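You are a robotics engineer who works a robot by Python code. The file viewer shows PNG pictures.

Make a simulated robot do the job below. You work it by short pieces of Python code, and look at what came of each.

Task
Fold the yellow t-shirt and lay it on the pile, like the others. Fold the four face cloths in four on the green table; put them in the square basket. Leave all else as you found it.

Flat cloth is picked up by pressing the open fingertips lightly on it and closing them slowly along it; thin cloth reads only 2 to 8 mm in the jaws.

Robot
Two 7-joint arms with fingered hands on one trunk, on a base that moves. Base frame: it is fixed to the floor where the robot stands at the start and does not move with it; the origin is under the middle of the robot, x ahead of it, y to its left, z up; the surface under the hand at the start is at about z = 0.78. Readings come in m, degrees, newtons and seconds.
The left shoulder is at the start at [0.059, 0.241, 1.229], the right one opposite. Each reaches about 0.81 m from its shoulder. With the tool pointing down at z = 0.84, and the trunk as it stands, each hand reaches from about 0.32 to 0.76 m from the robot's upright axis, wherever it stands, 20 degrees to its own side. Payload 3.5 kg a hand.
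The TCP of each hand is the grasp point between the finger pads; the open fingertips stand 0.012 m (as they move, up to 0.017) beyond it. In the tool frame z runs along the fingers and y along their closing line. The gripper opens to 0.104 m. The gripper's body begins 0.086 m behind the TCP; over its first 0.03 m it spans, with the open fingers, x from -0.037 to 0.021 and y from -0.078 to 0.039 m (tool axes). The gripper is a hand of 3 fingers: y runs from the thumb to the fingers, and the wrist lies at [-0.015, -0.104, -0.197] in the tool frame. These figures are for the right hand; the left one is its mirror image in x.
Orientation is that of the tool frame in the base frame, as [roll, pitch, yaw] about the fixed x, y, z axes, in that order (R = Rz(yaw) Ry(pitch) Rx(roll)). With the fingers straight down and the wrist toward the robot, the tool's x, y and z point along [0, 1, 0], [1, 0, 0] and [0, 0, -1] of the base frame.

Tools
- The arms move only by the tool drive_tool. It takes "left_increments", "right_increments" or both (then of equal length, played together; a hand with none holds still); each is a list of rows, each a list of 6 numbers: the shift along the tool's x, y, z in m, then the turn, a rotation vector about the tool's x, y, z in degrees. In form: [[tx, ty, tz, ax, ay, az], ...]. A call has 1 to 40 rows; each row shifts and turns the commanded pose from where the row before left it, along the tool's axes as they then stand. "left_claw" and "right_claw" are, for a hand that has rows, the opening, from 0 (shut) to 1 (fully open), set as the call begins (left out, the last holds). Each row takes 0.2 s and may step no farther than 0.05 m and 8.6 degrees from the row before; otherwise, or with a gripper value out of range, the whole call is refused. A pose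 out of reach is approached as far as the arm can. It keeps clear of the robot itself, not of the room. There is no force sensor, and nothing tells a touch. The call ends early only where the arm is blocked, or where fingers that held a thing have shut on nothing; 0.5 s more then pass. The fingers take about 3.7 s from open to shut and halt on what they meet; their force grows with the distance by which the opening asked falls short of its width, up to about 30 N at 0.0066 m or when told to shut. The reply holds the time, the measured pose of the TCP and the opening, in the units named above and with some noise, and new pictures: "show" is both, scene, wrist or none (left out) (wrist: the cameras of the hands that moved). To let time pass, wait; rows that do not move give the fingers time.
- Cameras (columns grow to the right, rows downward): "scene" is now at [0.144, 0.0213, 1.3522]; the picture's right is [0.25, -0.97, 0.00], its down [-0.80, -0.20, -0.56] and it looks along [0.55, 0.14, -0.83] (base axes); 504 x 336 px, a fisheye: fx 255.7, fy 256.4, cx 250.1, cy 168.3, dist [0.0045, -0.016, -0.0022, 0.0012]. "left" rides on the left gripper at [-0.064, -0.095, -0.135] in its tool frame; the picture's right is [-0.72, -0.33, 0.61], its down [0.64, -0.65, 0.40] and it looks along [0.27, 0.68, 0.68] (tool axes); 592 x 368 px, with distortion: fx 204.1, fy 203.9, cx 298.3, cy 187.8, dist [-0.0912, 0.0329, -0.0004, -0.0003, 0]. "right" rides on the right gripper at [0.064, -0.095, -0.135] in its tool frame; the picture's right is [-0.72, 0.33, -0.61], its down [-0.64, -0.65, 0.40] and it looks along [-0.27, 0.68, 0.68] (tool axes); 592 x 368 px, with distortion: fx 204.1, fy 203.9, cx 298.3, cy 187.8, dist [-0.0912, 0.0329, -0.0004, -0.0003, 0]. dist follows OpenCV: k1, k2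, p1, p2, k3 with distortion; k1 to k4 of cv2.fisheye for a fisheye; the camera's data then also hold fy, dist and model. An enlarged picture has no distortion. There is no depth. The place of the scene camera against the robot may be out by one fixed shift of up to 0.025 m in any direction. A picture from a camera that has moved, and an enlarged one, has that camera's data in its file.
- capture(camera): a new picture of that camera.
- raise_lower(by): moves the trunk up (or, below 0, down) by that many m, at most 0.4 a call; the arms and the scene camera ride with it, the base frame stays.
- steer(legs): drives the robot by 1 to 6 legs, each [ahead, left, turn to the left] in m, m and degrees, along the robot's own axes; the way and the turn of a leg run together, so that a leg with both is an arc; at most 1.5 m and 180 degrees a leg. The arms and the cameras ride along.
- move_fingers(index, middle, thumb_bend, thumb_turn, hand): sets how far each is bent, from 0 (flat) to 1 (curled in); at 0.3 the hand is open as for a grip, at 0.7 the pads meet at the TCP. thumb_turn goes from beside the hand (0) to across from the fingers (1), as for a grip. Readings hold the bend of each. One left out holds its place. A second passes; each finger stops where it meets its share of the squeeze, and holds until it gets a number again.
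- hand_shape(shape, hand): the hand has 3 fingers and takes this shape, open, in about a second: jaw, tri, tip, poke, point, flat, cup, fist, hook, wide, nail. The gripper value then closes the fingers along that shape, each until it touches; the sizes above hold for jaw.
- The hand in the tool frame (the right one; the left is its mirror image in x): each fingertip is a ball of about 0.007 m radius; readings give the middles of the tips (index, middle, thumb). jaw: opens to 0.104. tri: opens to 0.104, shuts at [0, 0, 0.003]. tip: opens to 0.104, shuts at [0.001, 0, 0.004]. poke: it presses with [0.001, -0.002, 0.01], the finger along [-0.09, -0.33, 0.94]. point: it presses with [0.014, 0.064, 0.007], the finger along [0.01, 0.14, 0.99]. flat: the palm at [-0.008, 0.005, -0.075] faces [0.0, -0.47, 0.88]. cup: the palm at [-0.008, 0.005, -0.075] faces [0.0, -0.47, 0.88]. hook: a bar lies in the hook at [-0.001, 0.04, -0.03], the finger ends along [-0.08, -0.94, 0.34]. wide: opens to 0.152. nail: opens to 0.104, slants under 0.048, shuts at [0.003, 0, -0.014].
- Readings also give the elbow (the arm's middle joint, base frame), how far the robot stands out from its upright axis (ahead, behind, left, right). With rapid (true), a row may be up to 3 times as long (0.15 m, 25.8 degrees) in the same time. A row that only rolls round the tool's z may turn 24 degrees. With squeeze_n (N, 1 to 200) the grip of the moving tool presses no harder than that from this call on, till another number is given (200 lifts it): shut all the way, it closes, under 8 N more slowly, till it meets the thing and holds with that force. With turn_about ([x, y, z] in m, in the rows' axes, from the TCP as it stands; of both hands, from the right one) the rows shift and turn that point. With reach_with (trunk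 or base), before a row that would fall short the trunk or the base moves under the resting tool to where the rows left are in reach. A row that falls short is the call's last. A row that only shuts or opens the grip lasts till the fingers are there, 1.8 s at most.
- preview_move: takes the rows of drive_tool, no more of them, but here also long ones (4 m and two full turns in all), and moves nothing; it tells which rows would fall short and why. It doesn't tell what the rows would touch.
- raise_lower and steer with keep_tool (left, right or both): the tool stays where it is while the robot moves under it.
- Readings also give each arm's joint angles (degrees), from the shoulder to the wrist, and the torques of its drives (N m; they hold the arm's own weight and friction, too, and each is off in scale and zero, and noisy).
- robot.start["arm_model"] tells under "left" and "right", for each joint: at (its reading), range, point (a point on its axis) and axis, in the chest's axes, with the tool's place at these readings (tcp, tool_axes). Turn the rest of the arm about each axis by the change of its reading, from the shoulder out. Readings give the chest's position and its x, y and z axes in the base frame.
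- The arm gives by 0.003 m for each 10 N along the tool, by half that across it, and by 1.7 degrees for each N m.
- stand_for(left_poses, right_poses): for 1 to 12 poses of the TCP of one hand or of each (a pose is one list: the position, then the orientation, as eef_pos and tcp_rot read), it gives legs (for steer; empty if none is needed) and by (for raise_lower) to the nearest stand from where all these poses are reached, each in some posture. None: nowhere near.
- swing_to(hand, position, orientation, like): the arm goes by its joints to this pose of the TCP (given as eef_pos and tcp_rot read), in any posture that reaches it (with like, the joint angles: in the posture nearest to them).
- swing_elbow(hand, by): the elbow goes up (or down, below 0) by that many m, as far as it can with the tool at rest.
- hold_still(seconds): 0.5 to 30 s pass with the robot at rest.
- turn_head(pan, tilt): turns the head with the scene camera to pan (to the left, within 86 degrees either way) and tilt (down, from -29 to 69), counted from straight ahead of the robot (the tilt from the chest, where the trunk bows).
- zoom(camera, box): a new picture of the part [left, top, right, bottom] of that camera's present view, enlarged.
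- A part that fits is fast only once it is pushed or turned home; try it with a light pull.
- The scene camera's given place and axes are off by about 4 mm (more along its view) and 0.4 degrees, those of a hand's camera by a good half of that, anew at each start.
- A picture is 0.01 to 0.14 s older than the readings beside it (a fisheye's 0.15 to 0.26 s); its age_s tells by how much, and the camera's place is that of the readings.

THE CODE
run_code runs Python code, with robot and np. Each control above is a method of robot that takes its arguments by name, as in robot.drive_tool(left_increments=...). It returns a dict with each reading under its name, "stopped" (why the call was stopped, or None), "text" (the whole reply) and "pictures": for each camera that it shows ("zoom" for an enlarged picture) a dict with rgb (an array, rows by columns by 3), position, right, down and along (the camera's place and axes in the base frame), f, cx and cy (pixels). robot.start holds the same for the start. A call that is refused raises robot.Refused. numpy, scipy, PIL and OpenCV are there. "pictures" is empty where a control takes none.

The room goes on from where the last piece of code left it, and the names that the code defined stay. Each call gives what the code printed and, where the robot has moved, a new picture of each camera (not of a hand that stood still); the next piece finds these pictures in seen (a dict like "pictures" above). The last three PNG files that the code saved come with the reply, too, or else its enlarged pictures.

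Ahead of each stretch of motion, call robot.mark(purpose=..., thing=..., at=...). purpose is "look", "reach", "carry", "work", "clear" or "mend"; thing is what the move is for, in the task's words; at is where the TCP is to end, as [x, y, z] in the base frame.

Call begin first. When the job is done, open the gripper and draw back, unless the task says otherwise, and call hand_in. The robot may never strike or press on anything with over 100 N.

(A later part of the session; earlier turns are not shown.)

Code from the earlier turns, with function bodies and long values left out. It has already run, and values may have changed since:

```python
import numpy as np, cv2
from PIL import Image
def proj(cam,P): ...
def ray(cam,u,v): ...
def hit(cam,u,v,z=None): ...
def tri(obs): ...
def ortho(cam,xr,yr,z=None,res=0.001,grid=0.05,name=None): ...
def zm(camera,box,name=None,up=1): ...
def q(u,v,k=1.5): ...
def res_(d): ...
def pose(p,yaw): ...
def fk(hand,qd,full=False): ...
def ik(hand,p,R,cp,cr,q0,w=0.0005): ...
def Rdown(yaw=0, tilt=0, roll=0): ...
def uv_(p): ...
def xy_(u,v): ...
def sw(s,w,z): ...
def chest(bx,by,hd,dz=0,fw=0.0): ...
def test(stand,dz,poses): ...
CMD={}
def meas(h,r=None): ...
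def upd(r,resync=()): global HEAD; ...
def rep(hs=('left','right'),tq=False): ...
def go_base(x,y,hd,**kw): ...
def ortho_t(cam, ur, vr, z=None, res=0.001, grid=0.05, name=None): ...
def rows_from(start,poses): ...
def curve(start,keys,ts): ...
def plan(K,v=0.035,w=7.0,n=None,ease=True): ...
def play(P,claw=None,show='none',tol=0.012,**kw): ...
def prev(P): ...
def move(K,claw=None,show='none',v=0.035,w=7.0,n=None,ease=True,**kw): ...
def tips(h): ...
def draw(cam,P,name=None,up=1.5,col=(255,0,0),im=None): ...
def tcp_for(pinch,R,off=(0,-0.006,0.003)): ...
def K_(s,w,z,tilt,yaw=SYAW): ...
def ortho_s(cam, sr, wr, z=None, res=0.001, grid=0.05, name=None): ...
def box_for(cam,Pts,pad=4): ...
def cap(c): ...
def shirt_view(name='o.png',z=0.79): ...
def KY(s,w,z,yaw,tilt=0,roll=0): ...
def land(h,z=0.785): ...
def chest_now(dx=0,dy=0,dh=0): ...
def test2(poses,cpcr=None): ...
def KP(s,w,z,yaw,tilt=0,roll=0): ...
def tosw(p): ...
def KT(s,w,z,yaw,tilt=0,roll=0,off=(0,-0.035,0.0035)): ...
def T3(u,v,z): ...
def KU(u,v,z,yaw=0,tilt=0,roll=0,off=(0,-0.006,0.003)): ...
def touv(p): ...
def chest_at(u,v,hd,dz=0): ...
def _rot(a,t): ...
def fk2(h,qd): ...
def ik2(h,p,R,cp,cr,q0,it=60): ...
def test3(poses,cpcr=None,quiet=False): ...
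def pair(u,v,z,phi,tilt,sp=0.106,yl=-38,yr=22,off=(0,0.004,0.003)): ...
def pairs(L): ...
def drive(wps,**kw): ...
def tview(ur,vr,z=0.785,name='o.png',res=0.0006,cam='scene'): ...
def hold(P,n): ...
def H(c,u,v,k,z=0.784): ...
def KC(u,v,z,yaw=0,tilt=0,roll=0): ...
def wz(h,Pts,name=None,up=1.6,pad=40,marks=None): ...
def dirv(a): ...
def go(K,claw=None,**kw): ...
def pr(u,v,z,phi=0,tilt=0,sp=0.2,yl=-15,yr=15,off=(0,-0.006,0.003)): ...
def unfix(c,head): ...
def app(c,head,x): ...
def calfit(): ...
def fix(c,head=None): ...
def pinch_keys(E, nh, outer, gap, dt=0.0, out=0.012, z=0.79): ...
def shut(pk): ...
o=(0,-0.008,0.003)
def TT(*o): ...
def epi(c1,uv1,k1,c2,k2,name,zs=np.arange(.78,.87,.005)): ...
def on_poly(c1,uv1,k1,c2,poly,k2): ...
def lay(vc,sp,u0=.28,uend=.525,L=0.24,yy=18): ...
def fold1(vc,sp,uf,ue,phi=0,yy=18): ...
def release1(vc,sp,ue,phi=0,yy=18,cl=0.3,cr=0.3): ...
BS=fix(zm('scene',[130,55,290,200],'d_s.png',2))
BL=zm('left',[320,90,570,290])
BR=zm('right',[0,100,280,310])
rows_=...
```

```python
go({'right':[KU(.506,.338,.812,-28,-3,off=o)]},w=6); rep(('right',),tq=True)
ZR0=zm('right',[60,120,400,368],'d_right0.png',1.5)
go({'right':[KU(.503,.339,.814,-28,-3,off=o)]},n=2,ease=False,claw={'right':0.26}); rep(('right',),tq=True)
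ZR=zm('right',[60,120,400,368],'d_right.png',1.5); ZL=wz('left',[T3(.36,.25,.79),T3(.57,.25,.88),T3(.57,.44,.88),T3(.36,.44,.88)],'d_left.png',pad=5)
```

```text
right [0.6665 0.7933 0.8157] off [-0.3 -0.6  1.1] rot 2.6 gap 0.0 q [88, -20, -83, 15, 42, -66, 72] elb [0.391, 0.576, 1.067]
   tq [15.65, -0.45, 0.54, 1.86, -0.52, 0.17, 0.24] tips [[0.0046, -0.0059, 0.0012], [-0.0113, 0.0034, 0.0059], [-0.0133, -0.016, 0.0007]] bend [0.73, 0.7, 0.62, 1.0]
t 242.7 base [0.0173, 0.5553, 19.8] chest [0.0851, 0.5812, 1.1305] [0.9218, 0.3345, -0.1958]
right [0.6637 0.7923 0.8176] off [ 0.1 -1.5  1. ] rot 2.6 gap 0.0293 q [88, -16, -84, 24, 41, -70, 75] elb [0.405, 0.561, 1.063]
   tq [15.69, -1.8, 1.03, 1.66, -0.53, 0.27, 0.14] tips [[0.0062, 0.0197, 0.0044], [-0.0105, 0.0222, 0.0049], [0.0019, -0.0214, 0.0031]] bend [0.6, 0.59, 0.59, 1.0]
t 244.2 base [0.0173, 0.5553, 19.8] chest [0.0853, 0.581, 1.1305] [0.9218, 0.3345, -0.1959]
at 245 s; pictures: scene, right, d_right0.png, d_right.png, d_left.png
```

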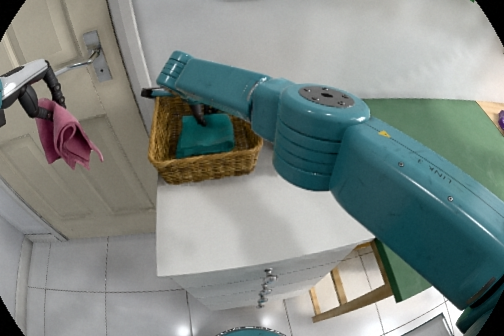

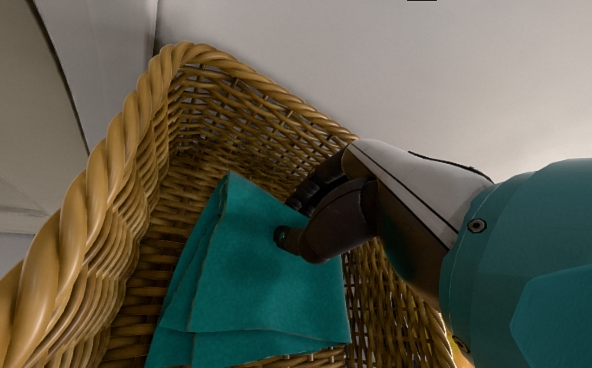

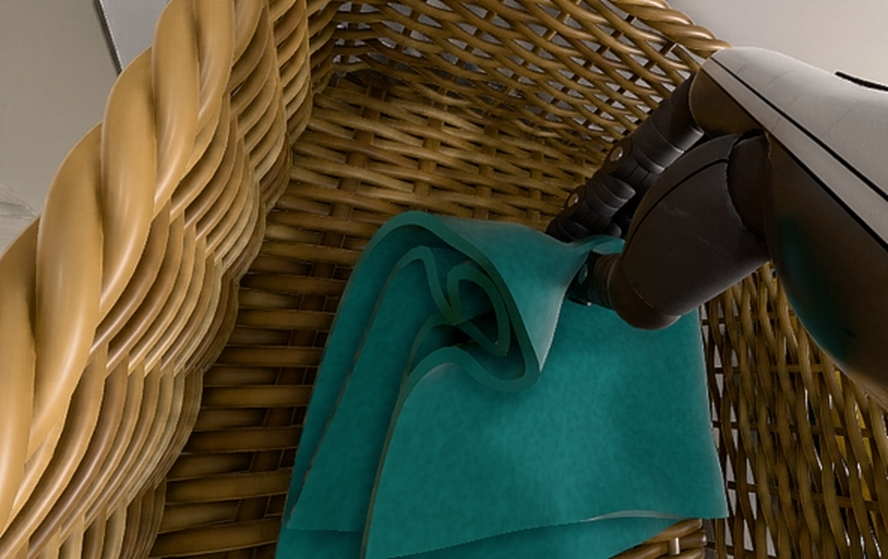

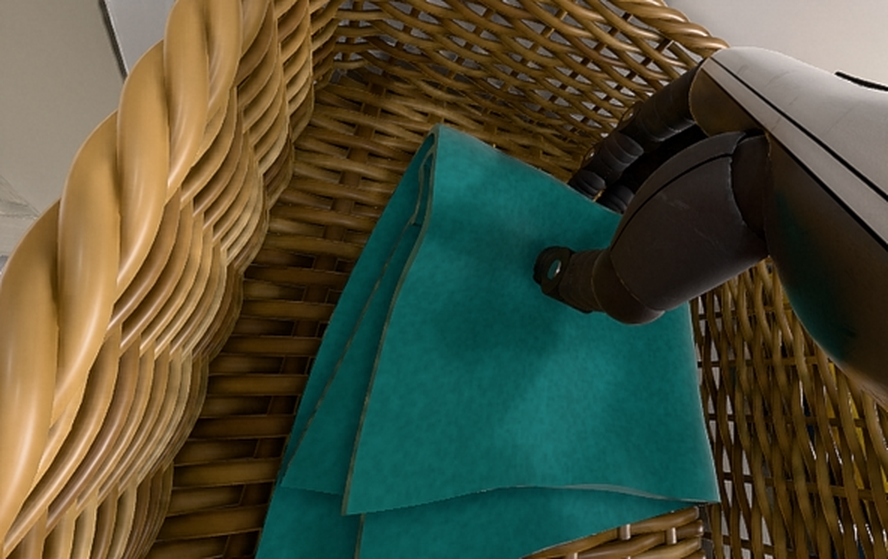

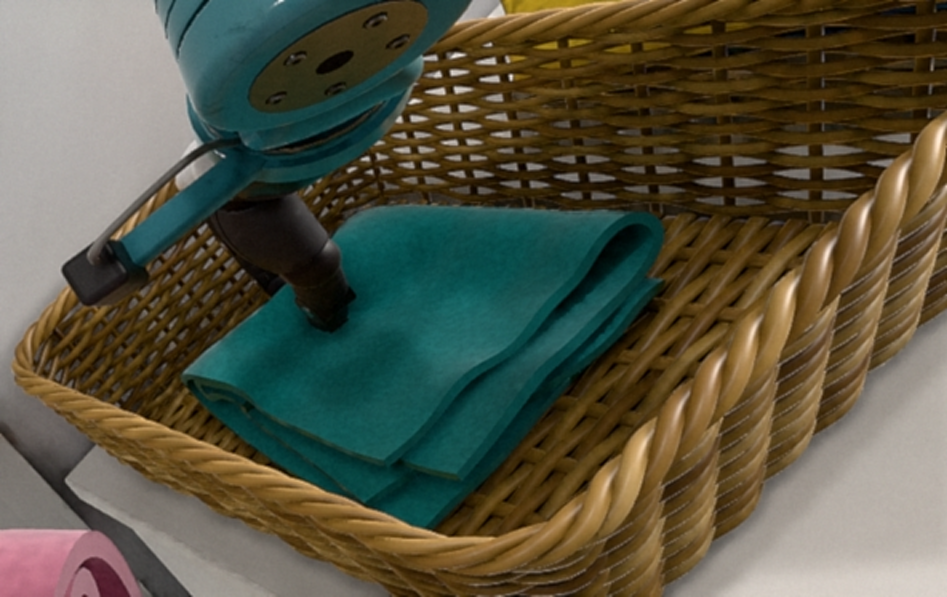

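```python
CMD['right']=meas('right')
robot.mark(purpose='clear',thing='teal face cloth',at=T3(.36,.13,.98).tolist())
go({'right':[KU(.510,.337,.828,-20,0,off=o),KU(.508,.336,.86,-14,4,off=o),KU(.48,.32,.93,-5,10,off=o),KU(.38,.17,.98,12,18,off=o)]},v=0.022); rep(('right',))
zc=tview((.33,.6),(.21,.47),z=0.805,res=0.0004)
ZL=wz('left',[T3(.36,.25,.79),T3(.57,.25,.88),T3(.57,.44,.88),T3(.36,.44,.88)],'d_left.png',pad=5)
ZR=wz('right',[T3(.36,.25,.79),T3(.57,.25,.88),T3(.57,.44,.88),T3(.36,.44,.88)],'d_right.png',pad=5)
```

```text
right [0.6044 0.5977 0.9857] off [ 1.3 -0.   0.4] rot 0.2 gap 0.0287 q [95, 53, -80, 124, 41, -69, 66] elb [0.454, 0.223, 1.111]
t 248.5 base [0.0173, 0.5553, 19.8] chest [0.0854, 0.581, 1.1305] [0.9218, 0.3346, -0.196]
at 249 s; pictures: scene, right, o.png, d_left.png, d_right.png
```

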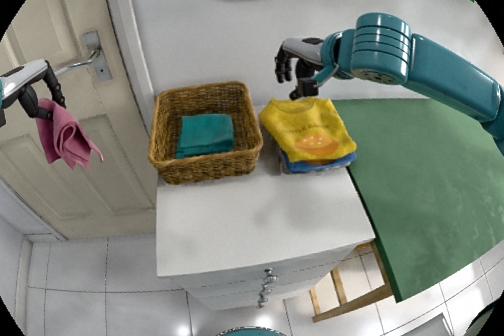

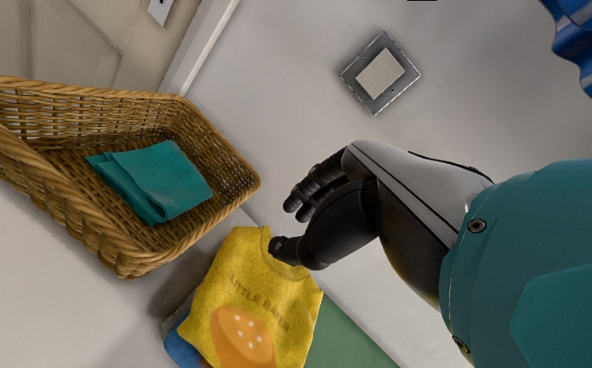

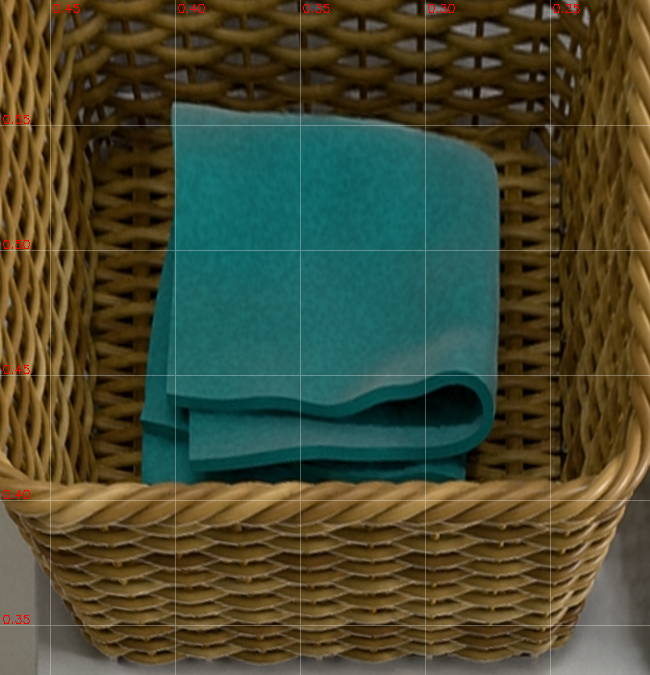

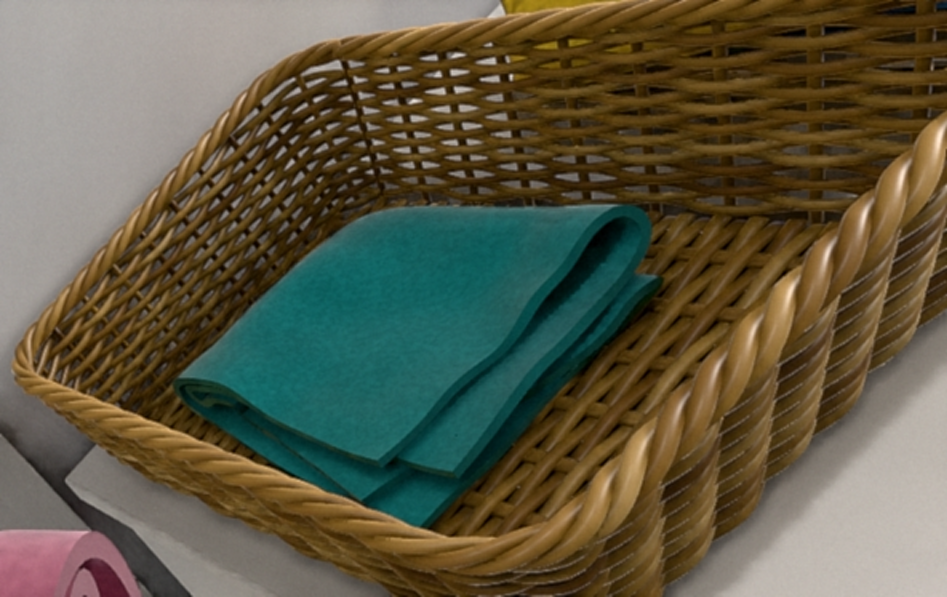

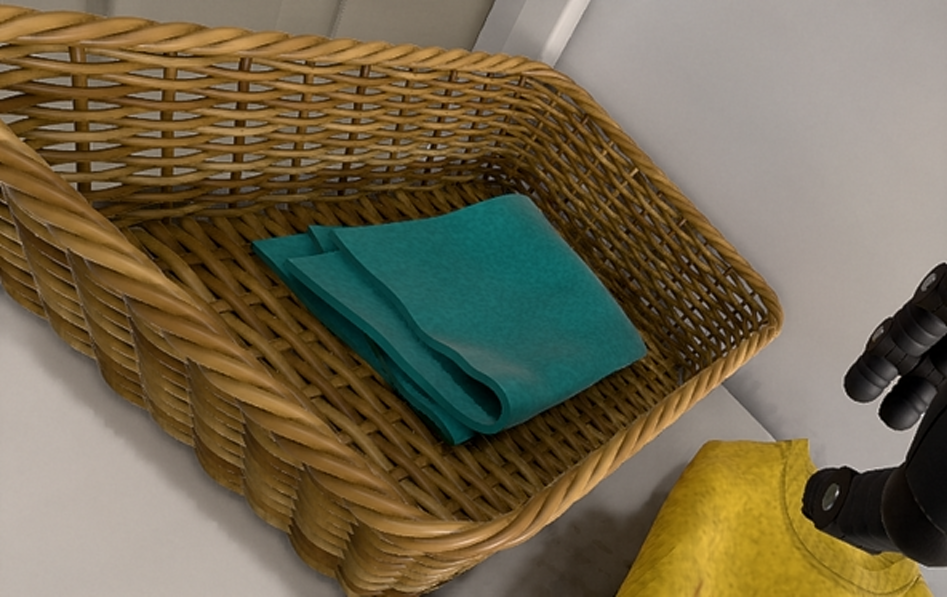

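```python
for n,a,b in [('top',(387,463),(333,229)),('2nd',(457,473),(287,259)),('3rd',(366,498),(310,226))]:
    print(n,TT((ZL,*a,1.6),(ZR,*b,1.6)))
print('bottom',H(ZR,252,242,1.6,0.793),H(ZR,455,444,1.6,0.793))
print('loop',TT((ZL,640,207,1.6),(ZR,506,420,1.6)),'farleft',TT((ZL,174,381,1.6),(ZR,520,195,1.6)))
```

```text
top (array([0.433, 0.398, 0.815]), array([3.1, 3.1]))
2nd (array([0.412, 0.391, 0.81 ]), array([2.2, 2.2]))
3rd (array([0.435, 0.411, 0.803]), array([1.8, 1.8]))
bottom [0.419 0.415 0.793] [0.417 0.285 0.793]
loop (array([0.418, 0.273, 0.829]), array([1.7, 1.7])) farleft (array([0.538, 0.397, 0.822]), array([0.6, 0.6]))
at 249 s; pictures: none, as the robot has not moved
```

```python
robot.mark(purpose='carry',thing='pink face cloth',at=T3(.503,.34,.835).tolist())
go({'left':[KU(.39,.44,1.04,-8,13,off=o),KU(.413,.342,1.02,2,8,off=o),KU(.412,.342,.955,6,4,off=o),KU(.418,.342,.932,10,3,off=o),KU(.448,.342,.90,10,3,off=o),KU(.482,.342,.862,8,3,off=o),KU(.502,.342,.836,10,2,off=o)]},v=0.018); rep(('left',),tq=True)
ZL=zm('left',[190,120,530,368],'d_left.png',1.5)
ZR=wz('right',[T3(.36,.25,.79),T3(.57,.25,.88),T3(.57,.44,.88),T3(.36,.44,.88)],'d_right.png',pad=5)
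```

```text
left [0.6603 0.8    0.8398] off [-0.2 -1.4  0.5] rot 0.2 gap 0.0 q [86, -1, -81, 52, 37, -71, 69] elb [0.307, 0.884, 1.053]
   tq [15.8, -1.09, 4.05, 1.41, -0.55, 0.37, 0.17] tips [[-0.0049, -0.0021, 0.0014], [0.0112, 0.0034, 0.0052], [0.0099, -0.0183, 0.0014]] bend [0.72, 0.7, 0.62, 1.0]
t 254.9 base [0.0173, 0.5553, 19.8] chest [0.085, 0.5809, 1.1309] [0.9219, 0.3346, -0.1954]
at 255 s; pictures: scene, left, d_left.png, d_right.png
```

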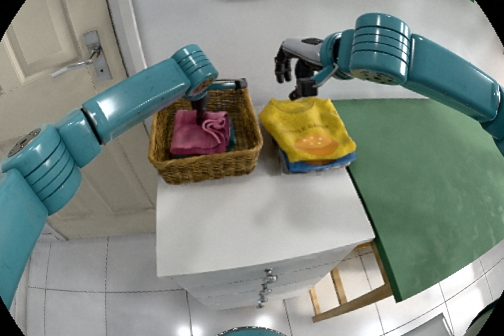

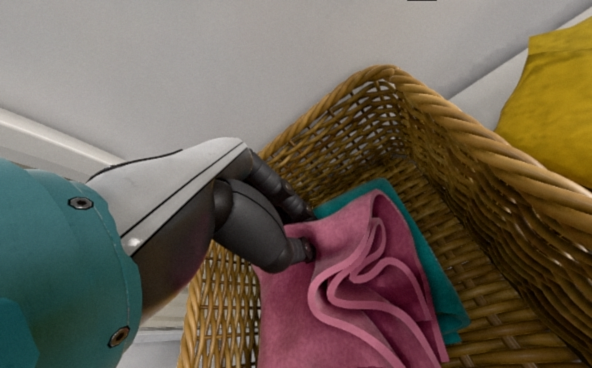

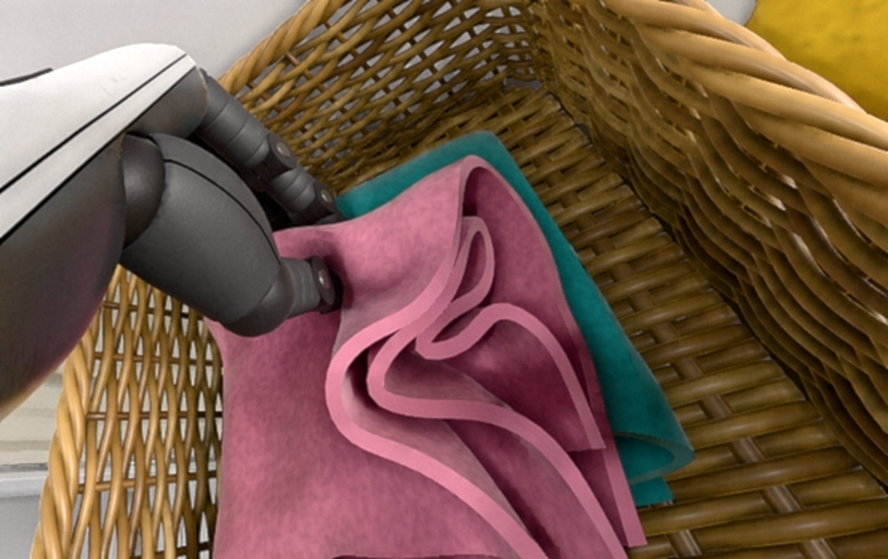

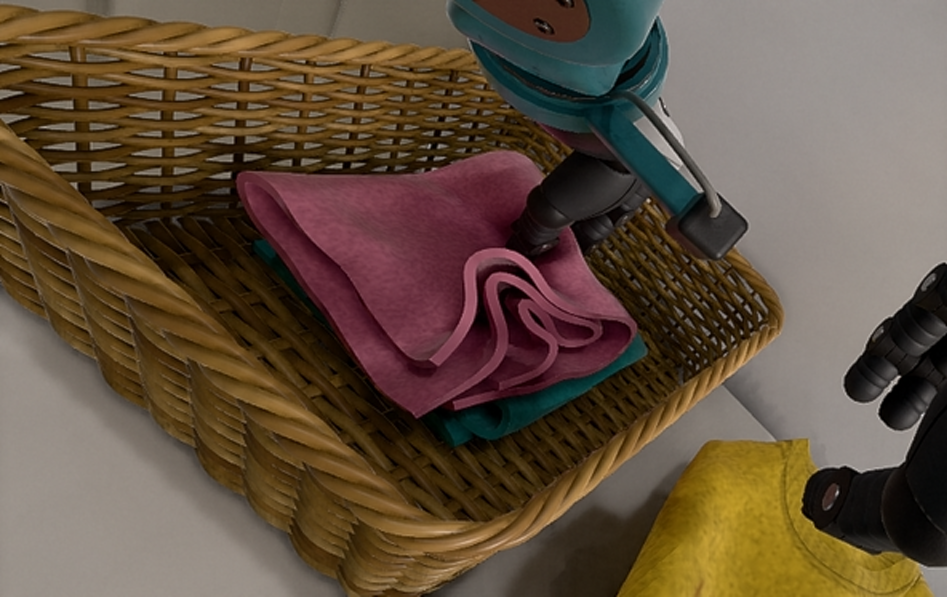

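```python
go({'left':[KU(.509,.340,.835,22,1,off=o)]},w=5); rep(('left',))
go({'left':[KU(.507,.340,.837,22,1,off=o)]},n=2,ease=False,claw={'left':0.26}); rep(('left',))
ZL=zm('left',[190,120,530,368],'d_left.png',1.5)
ZR=wz('right',[T3(.36,.25,.79),T3(.57,.25,.88),T3(.57,.44,.88),T3(.36,.44,.88)],'d_right.png',pad=5)
```

```text
left [0.667  0.8024 0.8384] off [ 0.2 -0.9  0.3] rot 0.1 gap 0.0 q [88, -9, -83, 38, 38, -73, 76] elb [0.317, 0.842, 1.063]
t 256.3 base [0.0173, 0.5553, 19.8] chest [0.0853, 0.581, 1.13] [0.9217, 0.3345, -0.1963]
left [0.6653 0.8015 0.8401] off [ 0.4 -1.1 -0. ] rot 0.1 gap 0.0283 q [88, -8, -83, 40, 38, -74, 76] elb [0.317, 0.845, 1.063]
t 257.2 base [0.0173, 0.5553, 19.8] chest [0.0854, 0.5811, 1.13] [0.9217, 0.3345, -0.1963]
at 258 s; pictures: scene, left, d_left.png, d_right.png
```

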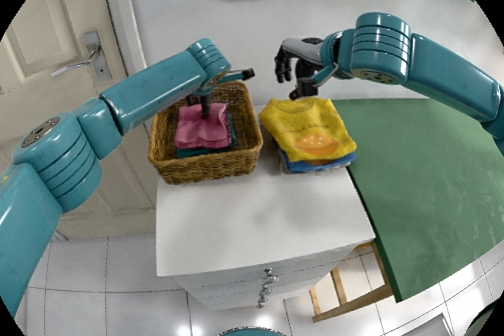

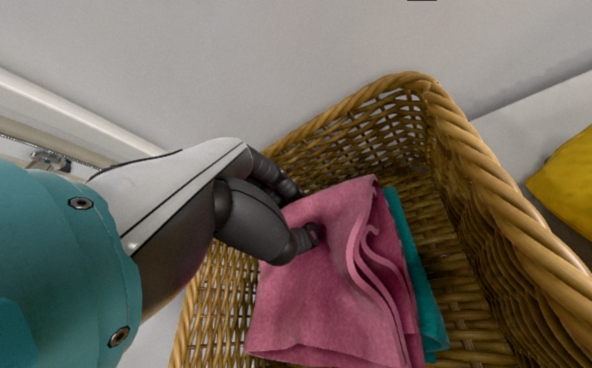

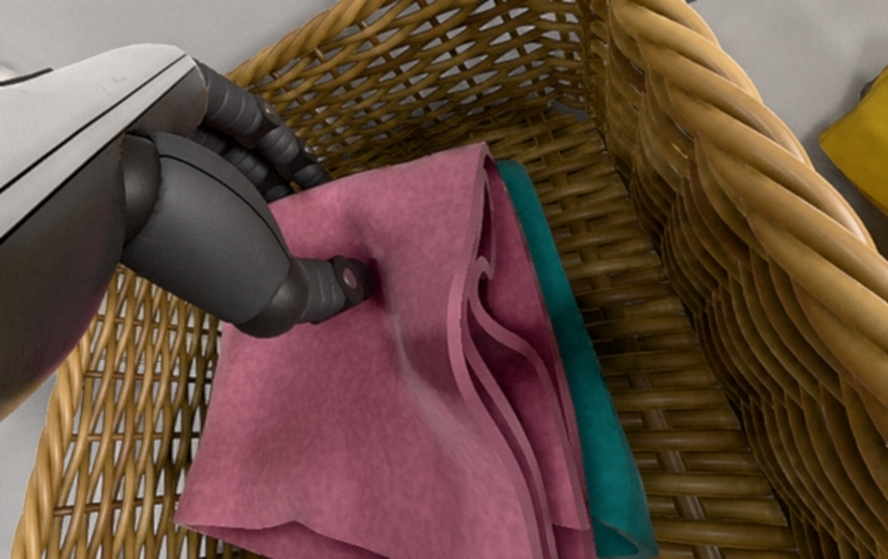

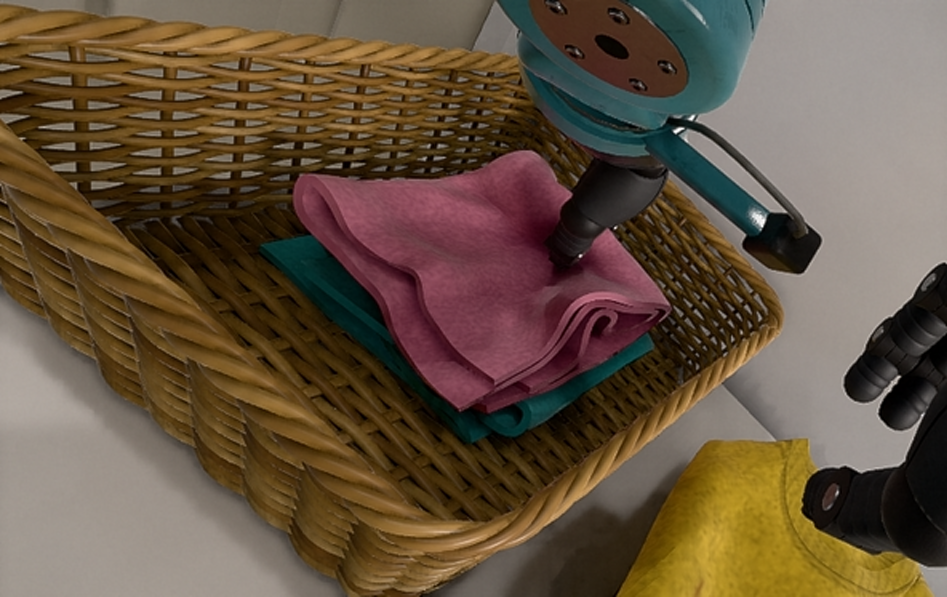

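```python
robot.mark(purpose='clear',thing='pink face cloth',at=T3(.36,.5,.96).tolist())
go({'left':[KU(.512,.341,.852,16,2,off=o),KU(.510,.342,.88,10,5,off=o),KU(.48,.37,.935,0,10,off=o),KU(.38,.48,.96,-15,18,off=o)]},v=0.02); rep(('left',))
zc=tview((.33,.6),(.21,.47),z=0.83,res=0.0004)
ZL=wz('left',[T3(.36,.25,.79),T3(.57,.25,.88),T3(.57,.44,.88),T3(.36,.44,.88)],'d_left.png',pad=5)
ZR=wz('right',[T3(.36,.25,.79),T3(.57,.25,.88),T3(.57,.44,.88),T3(.36,.44,.88)],'d_right.png',pad=5)
```

```text
left [0.4987 0.8844 0.9657] off [ 0.1 -1.9  0.4] rot 0.2 gap 0.0215 q [92, 51, -80, 124, 38, -67, 66] elb [0.146, 1.088, 1.097]
t 261.7 base [0.0173, 0.5553, 19.8] chest [0.0853, 0.5809, 1.1307] [0.9218, 0.3345, -0.1957]
at 263 s; pictures: scene, left, o.png, d_left.png, d_right.png
```

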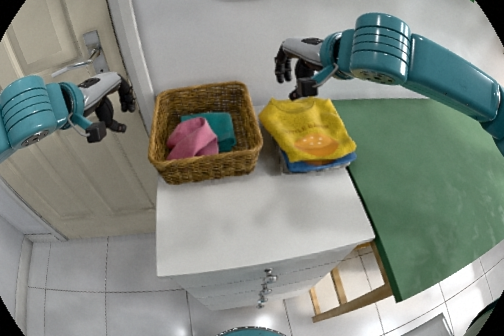

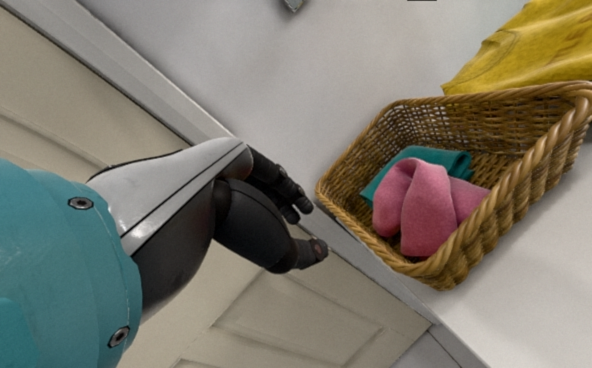

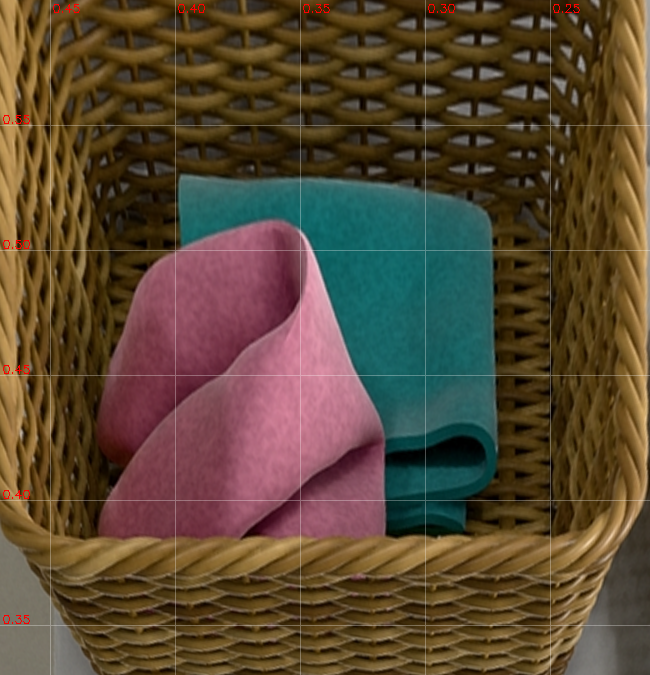

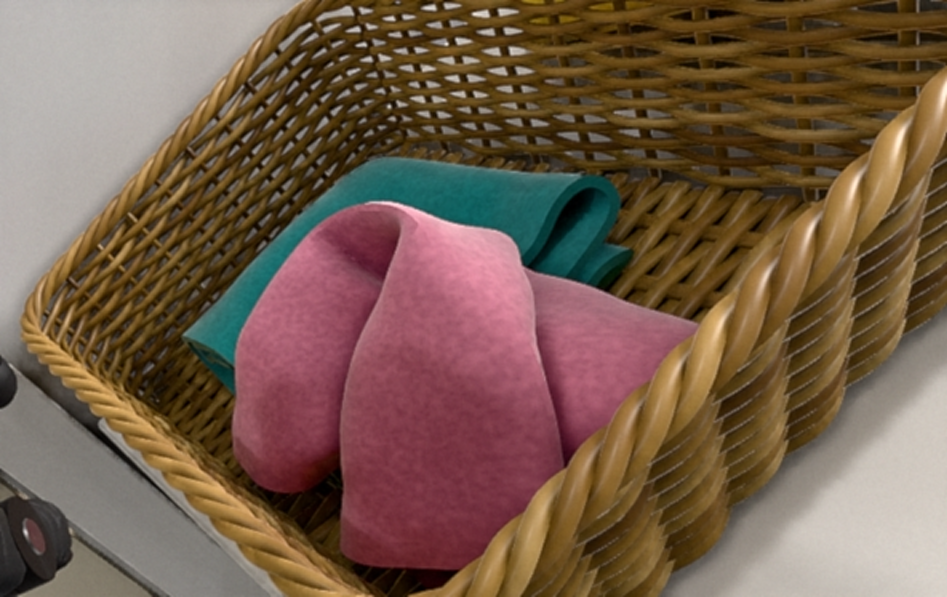

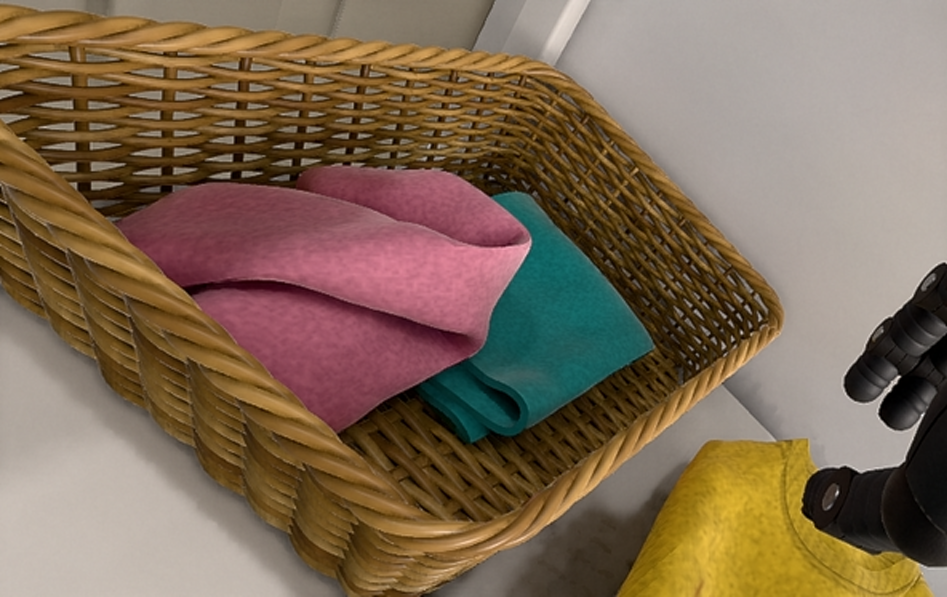

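```python
robot.mark(purpose='mend',thing='pink face cloth',at=T3(.44,.40,.95).tolist())
go({'left':[KC(.44,.43,.955,-15,-5)]},claw={'left':0.45}); rep(('left',))
ZL=wz('left',[T3(.34,.27,.79),T3(.53,.27,.85),T3(.53,.44,.85),T3(.34,.44,.85)],'d_left.png',pad=5,up=1.9)
Image.fromarray(cap('left')['rgb']).save('d_l2.png')
```

```text
left [0.5656 0.858  0.9558] off [ 0.2 -1.1  0.8] rot 0.4 gap 0.0464 q [100, 28, -82, 87, 67, -75, 45] elb [0.246, 1.018, 1.125]
t 264.1 base [0.0173, 0.5553, 19.8] chest [0.0853, 0.5813, 1.1298] [0.9217, 0.3345, -0.1965]
at 264 s; pictures: scene, left, d_left.png, d_l2.png
```

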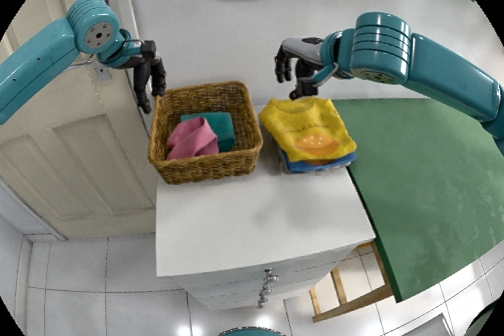

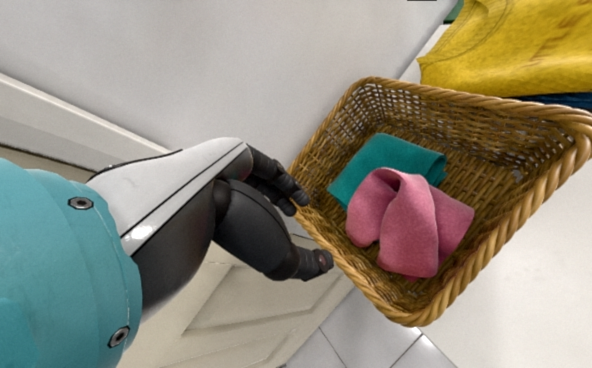

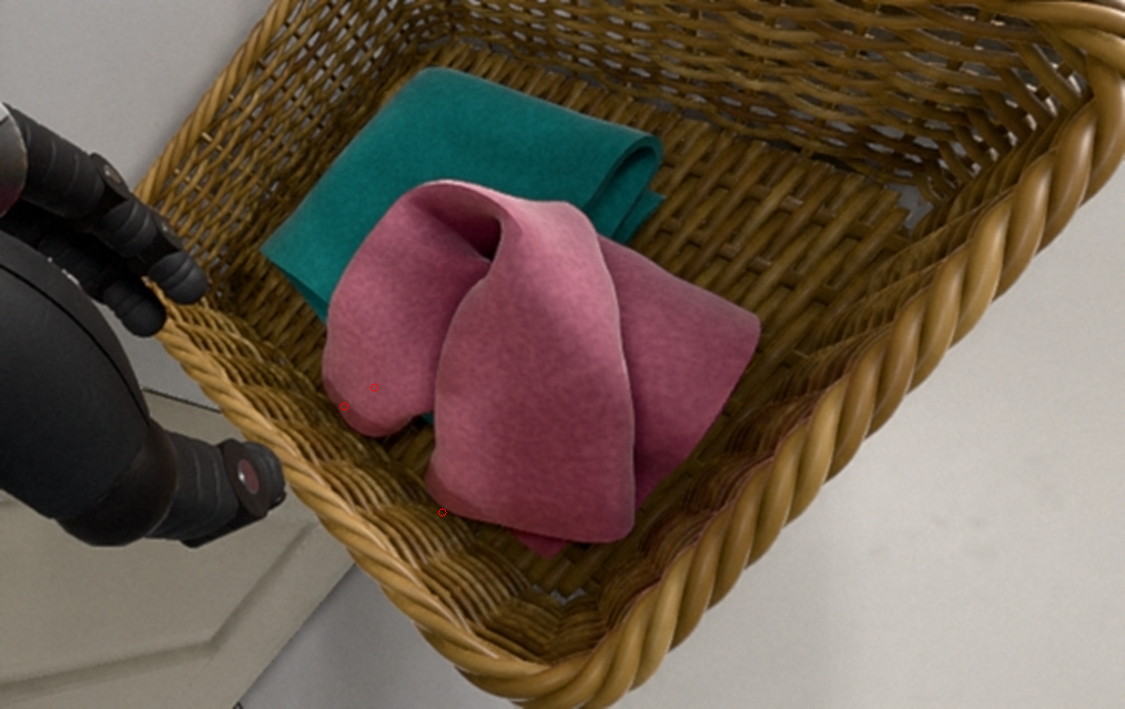

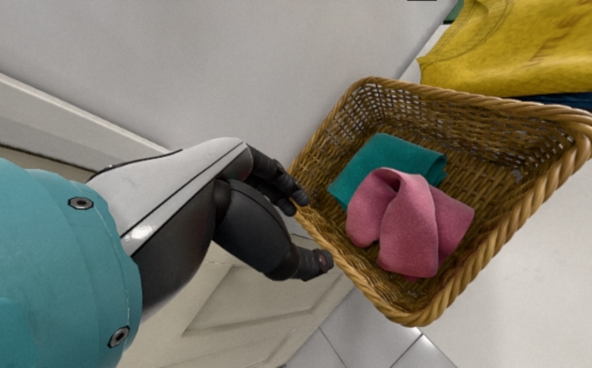

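```python
ZS=fix(zm('scene',[155,100,240,175],'d_s.png',1.8))
print(on_poly(ZR,(531,240),1.6,ZL,[(400,200),(420,185),(445,180),(480,187),(520,200),(570,203)],1.9))
print(on_poly(ZR,(487,337),1.6,ZL,[(520,200),(570,203),(598,235),(610,280)],1.9))
print(on_poly(ZR,(440,170),1.6,ZL,[(400,200),(360,250),(330,320),(323,380)],1.9))
```

```text
(array([0.469, 0.336, 0.868]), 0.1)
(array([0.437, 0.311, 0.836]), 0.0)
(array([0.472, 0.395, 0.855]), 0.2)
at 264 s; pictures: d_s.png
```

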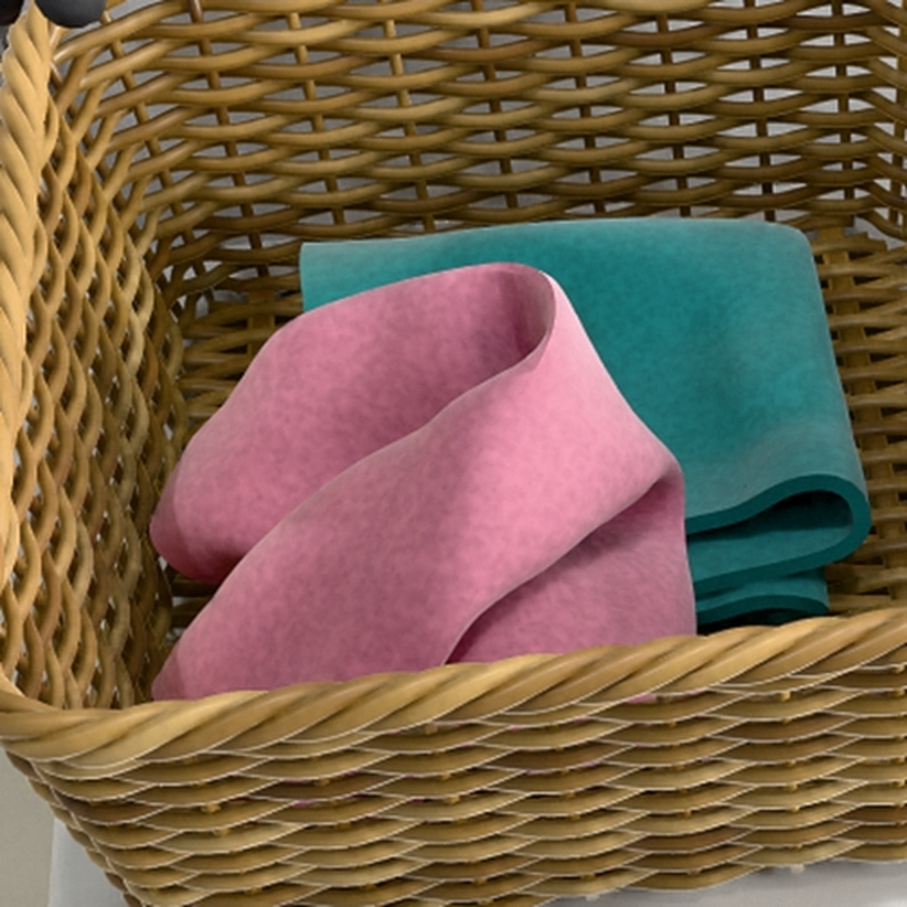

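```python
go({'left':[KC(.470,.392,.895,2,0),KC(.470,.388,.841,5,0)]},v=0.018,claw={'left':0.40}); rep(('left',),tq=True)
ZL=zm('left',[230,130,450,330],'d_left0.png',1.4)
ZR=wz('right',[T3(.40,.3,.8),T3(.55,.3,.88),T3(.55,.44,.88),T3(.40,.44,.88)],'d_right.png',pad=5)
```

```text
left [0.6081 0.8285 0.8418] off [ 0.2 -1.3  0.8] rot 0.2 gap 0.0405 q [90, 15, -90, 75, 45, -72, 74] elb [0.281, 0.96, 1.07]
   tq [15.6, -0.43, 5.63, 0.82, -0.61, 0.36, 0.11] tips [[-0.006, 0.0282, 0.0036], [0.0111, 0.0285, 0.0036], [-0.0003, -0.0289, 0.0035]] bend [0.54, 0.54, 0.54, 1.0]
t 266.4 base [0.0173, 0.5553, 19.8] chest [0.0851, 0.5809, 1.1308] [0.9219, 0.3346, -0.1955]
at 266 s; pictures: scene, left, d_left0.png, d_right.png
```

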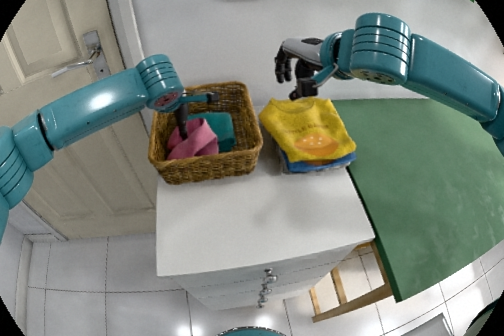

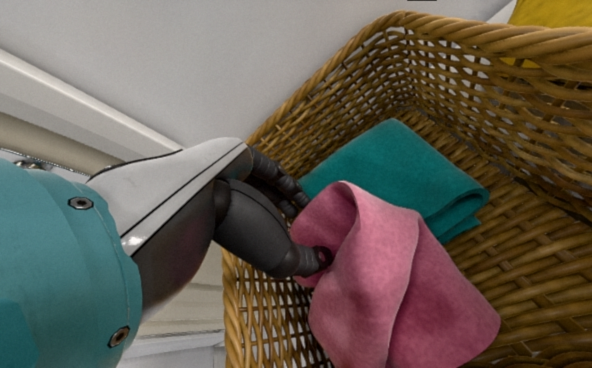

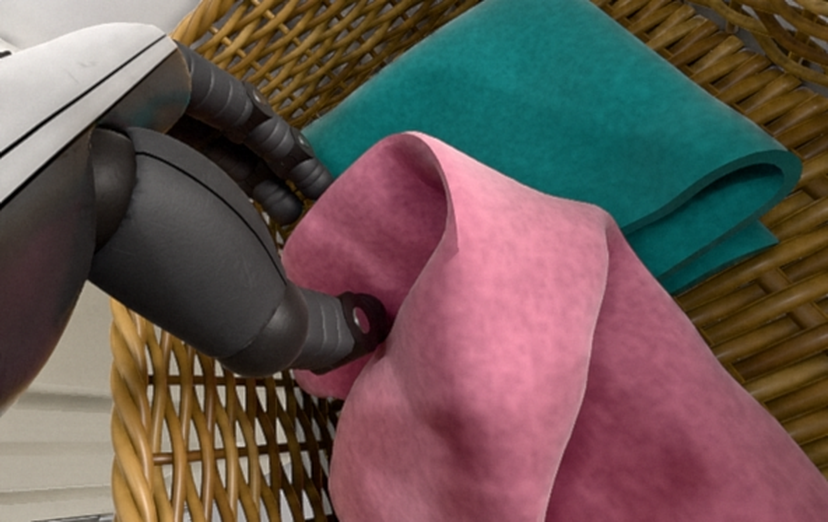

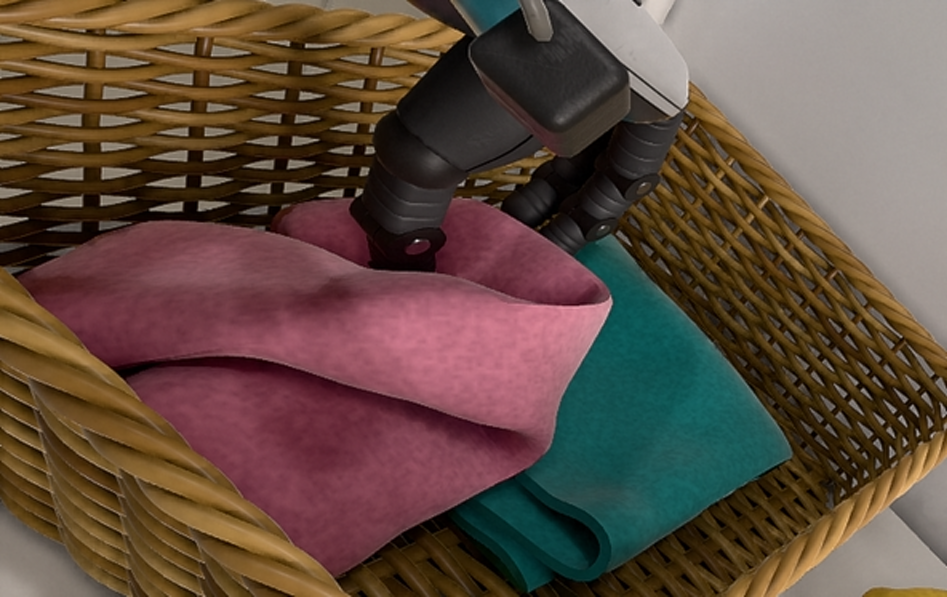

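```python
go({'left':[CMD['left']]},n=2,ease=False,claw={'left':0}); rep(('left',),tq=True)
go({'left':[KU(.458,.385,.90,3,2,off=o),KU(.435,.38,1.0,-3,14,off=o),KU(.42,.38,1.12,-12,32,off=o)]},v=0.022); rep(('left',))
upd(robot.hold_still(seconds=1.0))
ZS=fix(zm('scene',[100,0,290,190],'d_s.png',1.8))
ZR=wz('right',[T3(.35,.28,.8),T3(.5,.28,1.1),T3(.5,.46,1.1),T3(.35,.46,.8)],'d_right.png',pad=5)
```

```text
left [0.6081 0.8284 0.8413] off [ 0.2 -1.4  0.3] rot 0.2 gap 0.0 q [90, 15, -90, 75, 45, -72, 74] elb [0.281, 0.96, 1.07]
   tq [16.1, 0.59, 5.95, 1.11, -0.57, 0.29, 0.11] tips [[-0.0074, 0.0017, 0.0044], [0.0118, 0.0, 0.0028], [-0.0013, -0.0128, 0.0037]] bend [0.7, 0.72, 0.69, 1.0]
t 268.8 base [0.0173, 0.5553, 19.8] chest [0.0851, 0.5809, 1.1308] [0.9219, 0.3346, -0.1955]
left [0.569  0.8049 1.1277] off [ 0.3 -1.1  0.9] rot 0.3 gap 0.0 q [111, 30, -79, 112, 39, -78, 73] elb [0.232, 1.026, 1.177]
t 272.2 base [0.0173, 0.5553, 19.8] chest [0.0852, 0.5809, 1.1308] [0.9219, 0.3346, -0.1956]
at 274 s; pictures: scene, left, d_s.png, d_right.png
```

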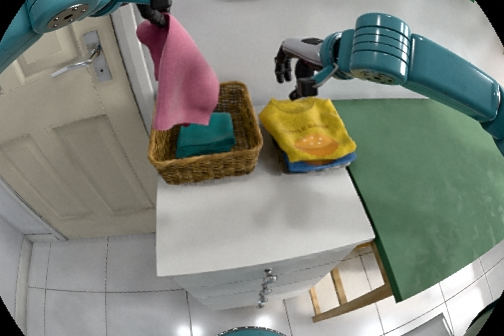

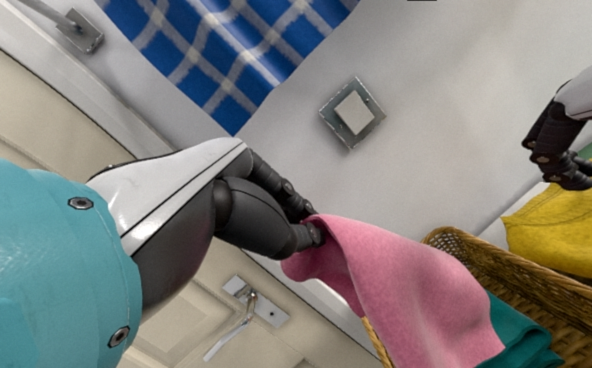

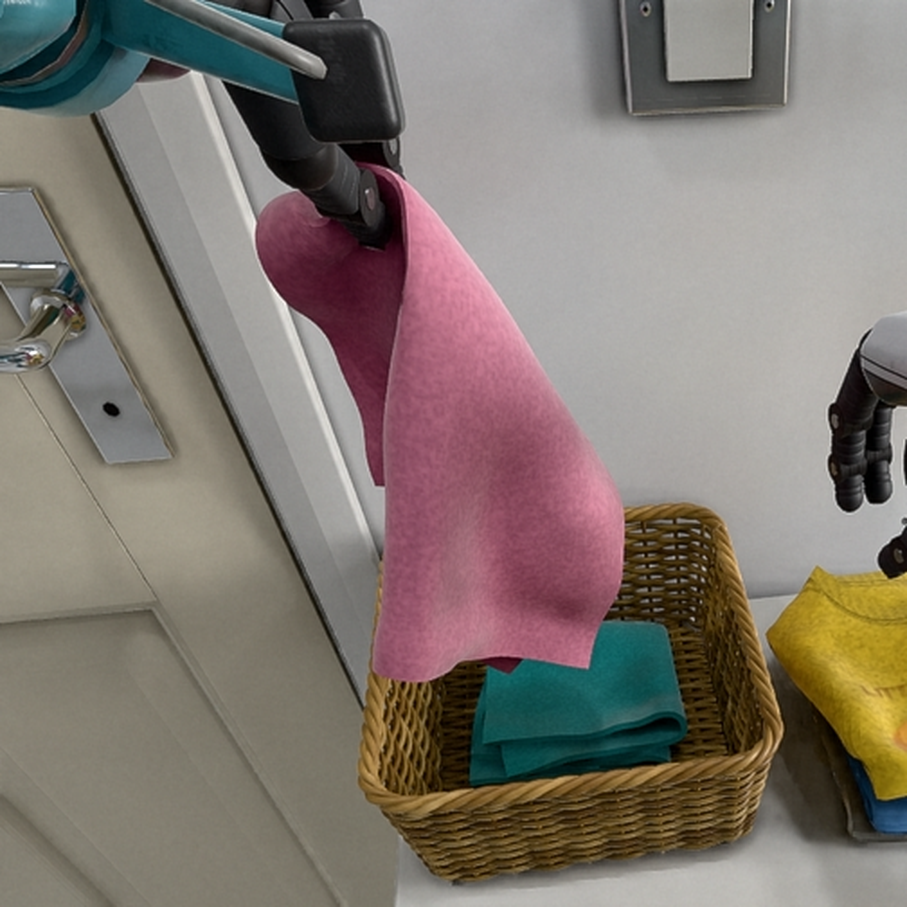

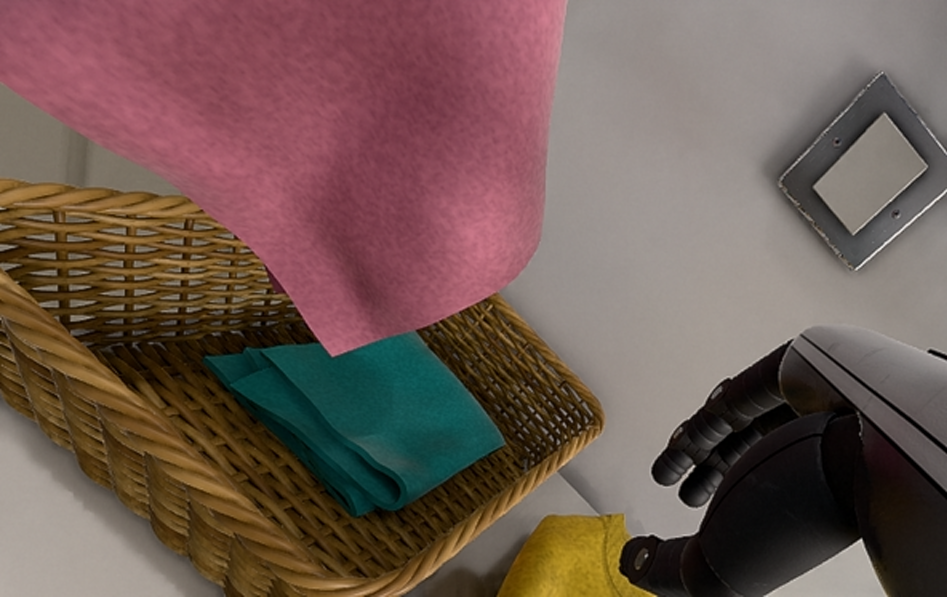

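```python
print(TT((ZS,590,668,1.8),(ZR,331,356,1.6)),TT((ZS,512,672,1.8),(ZR,278,290,1.6)))
go({'left':[KU(.38,.37,1.15,-15,42,off=o)],'right':[KU(.36,.10,.98,25,18,off=o)]},claw={'right':0.5},v=0.025)
drive([(-.275,.14,0),(-.275,-.15,0),(-.215,-.28,0)]); rep()
upd(robot.hold_still(seconds=1.5))
ZS=fix(zm('scene',[100,0,290,190],'d_s.png',1.8))
Image.fromarray(cap('right')['rgb']).resize((1184,736),Image.LANCZOS).save('d_right.png')
```

```text
(array([0.398, 0.326, 0.905]), array([0.5, 0.5])) (array([0.406, 0.37 , 0.901]), array([0.7, 0.7]))
base uv [-0.211 -0.276] 0.0
left [0.7087 0.1955 1.1577] off [0. 0. 0.] rot 0.0 gap 0.0 q [112, 33, -78, 124, 31, -81, 79] elb [0.396, 0.449, 1.183]
right [ 0.7837 -0.0598  0.9853] off [0. 0. 0.] rot 0.0 gap 0.0515 q [94, 71, -79, 124, 60, -48, 40] elb [0.573, -0.44, 1.117]
t 280.5 base [0.1938, -0.0267, 19.9] chest [0.2604, -0.0051, 1.1303] [0.9218, 0.3344, -0.1962]
at 283 s; pictures: scene, right, left, d_s.png, d_right.png
```

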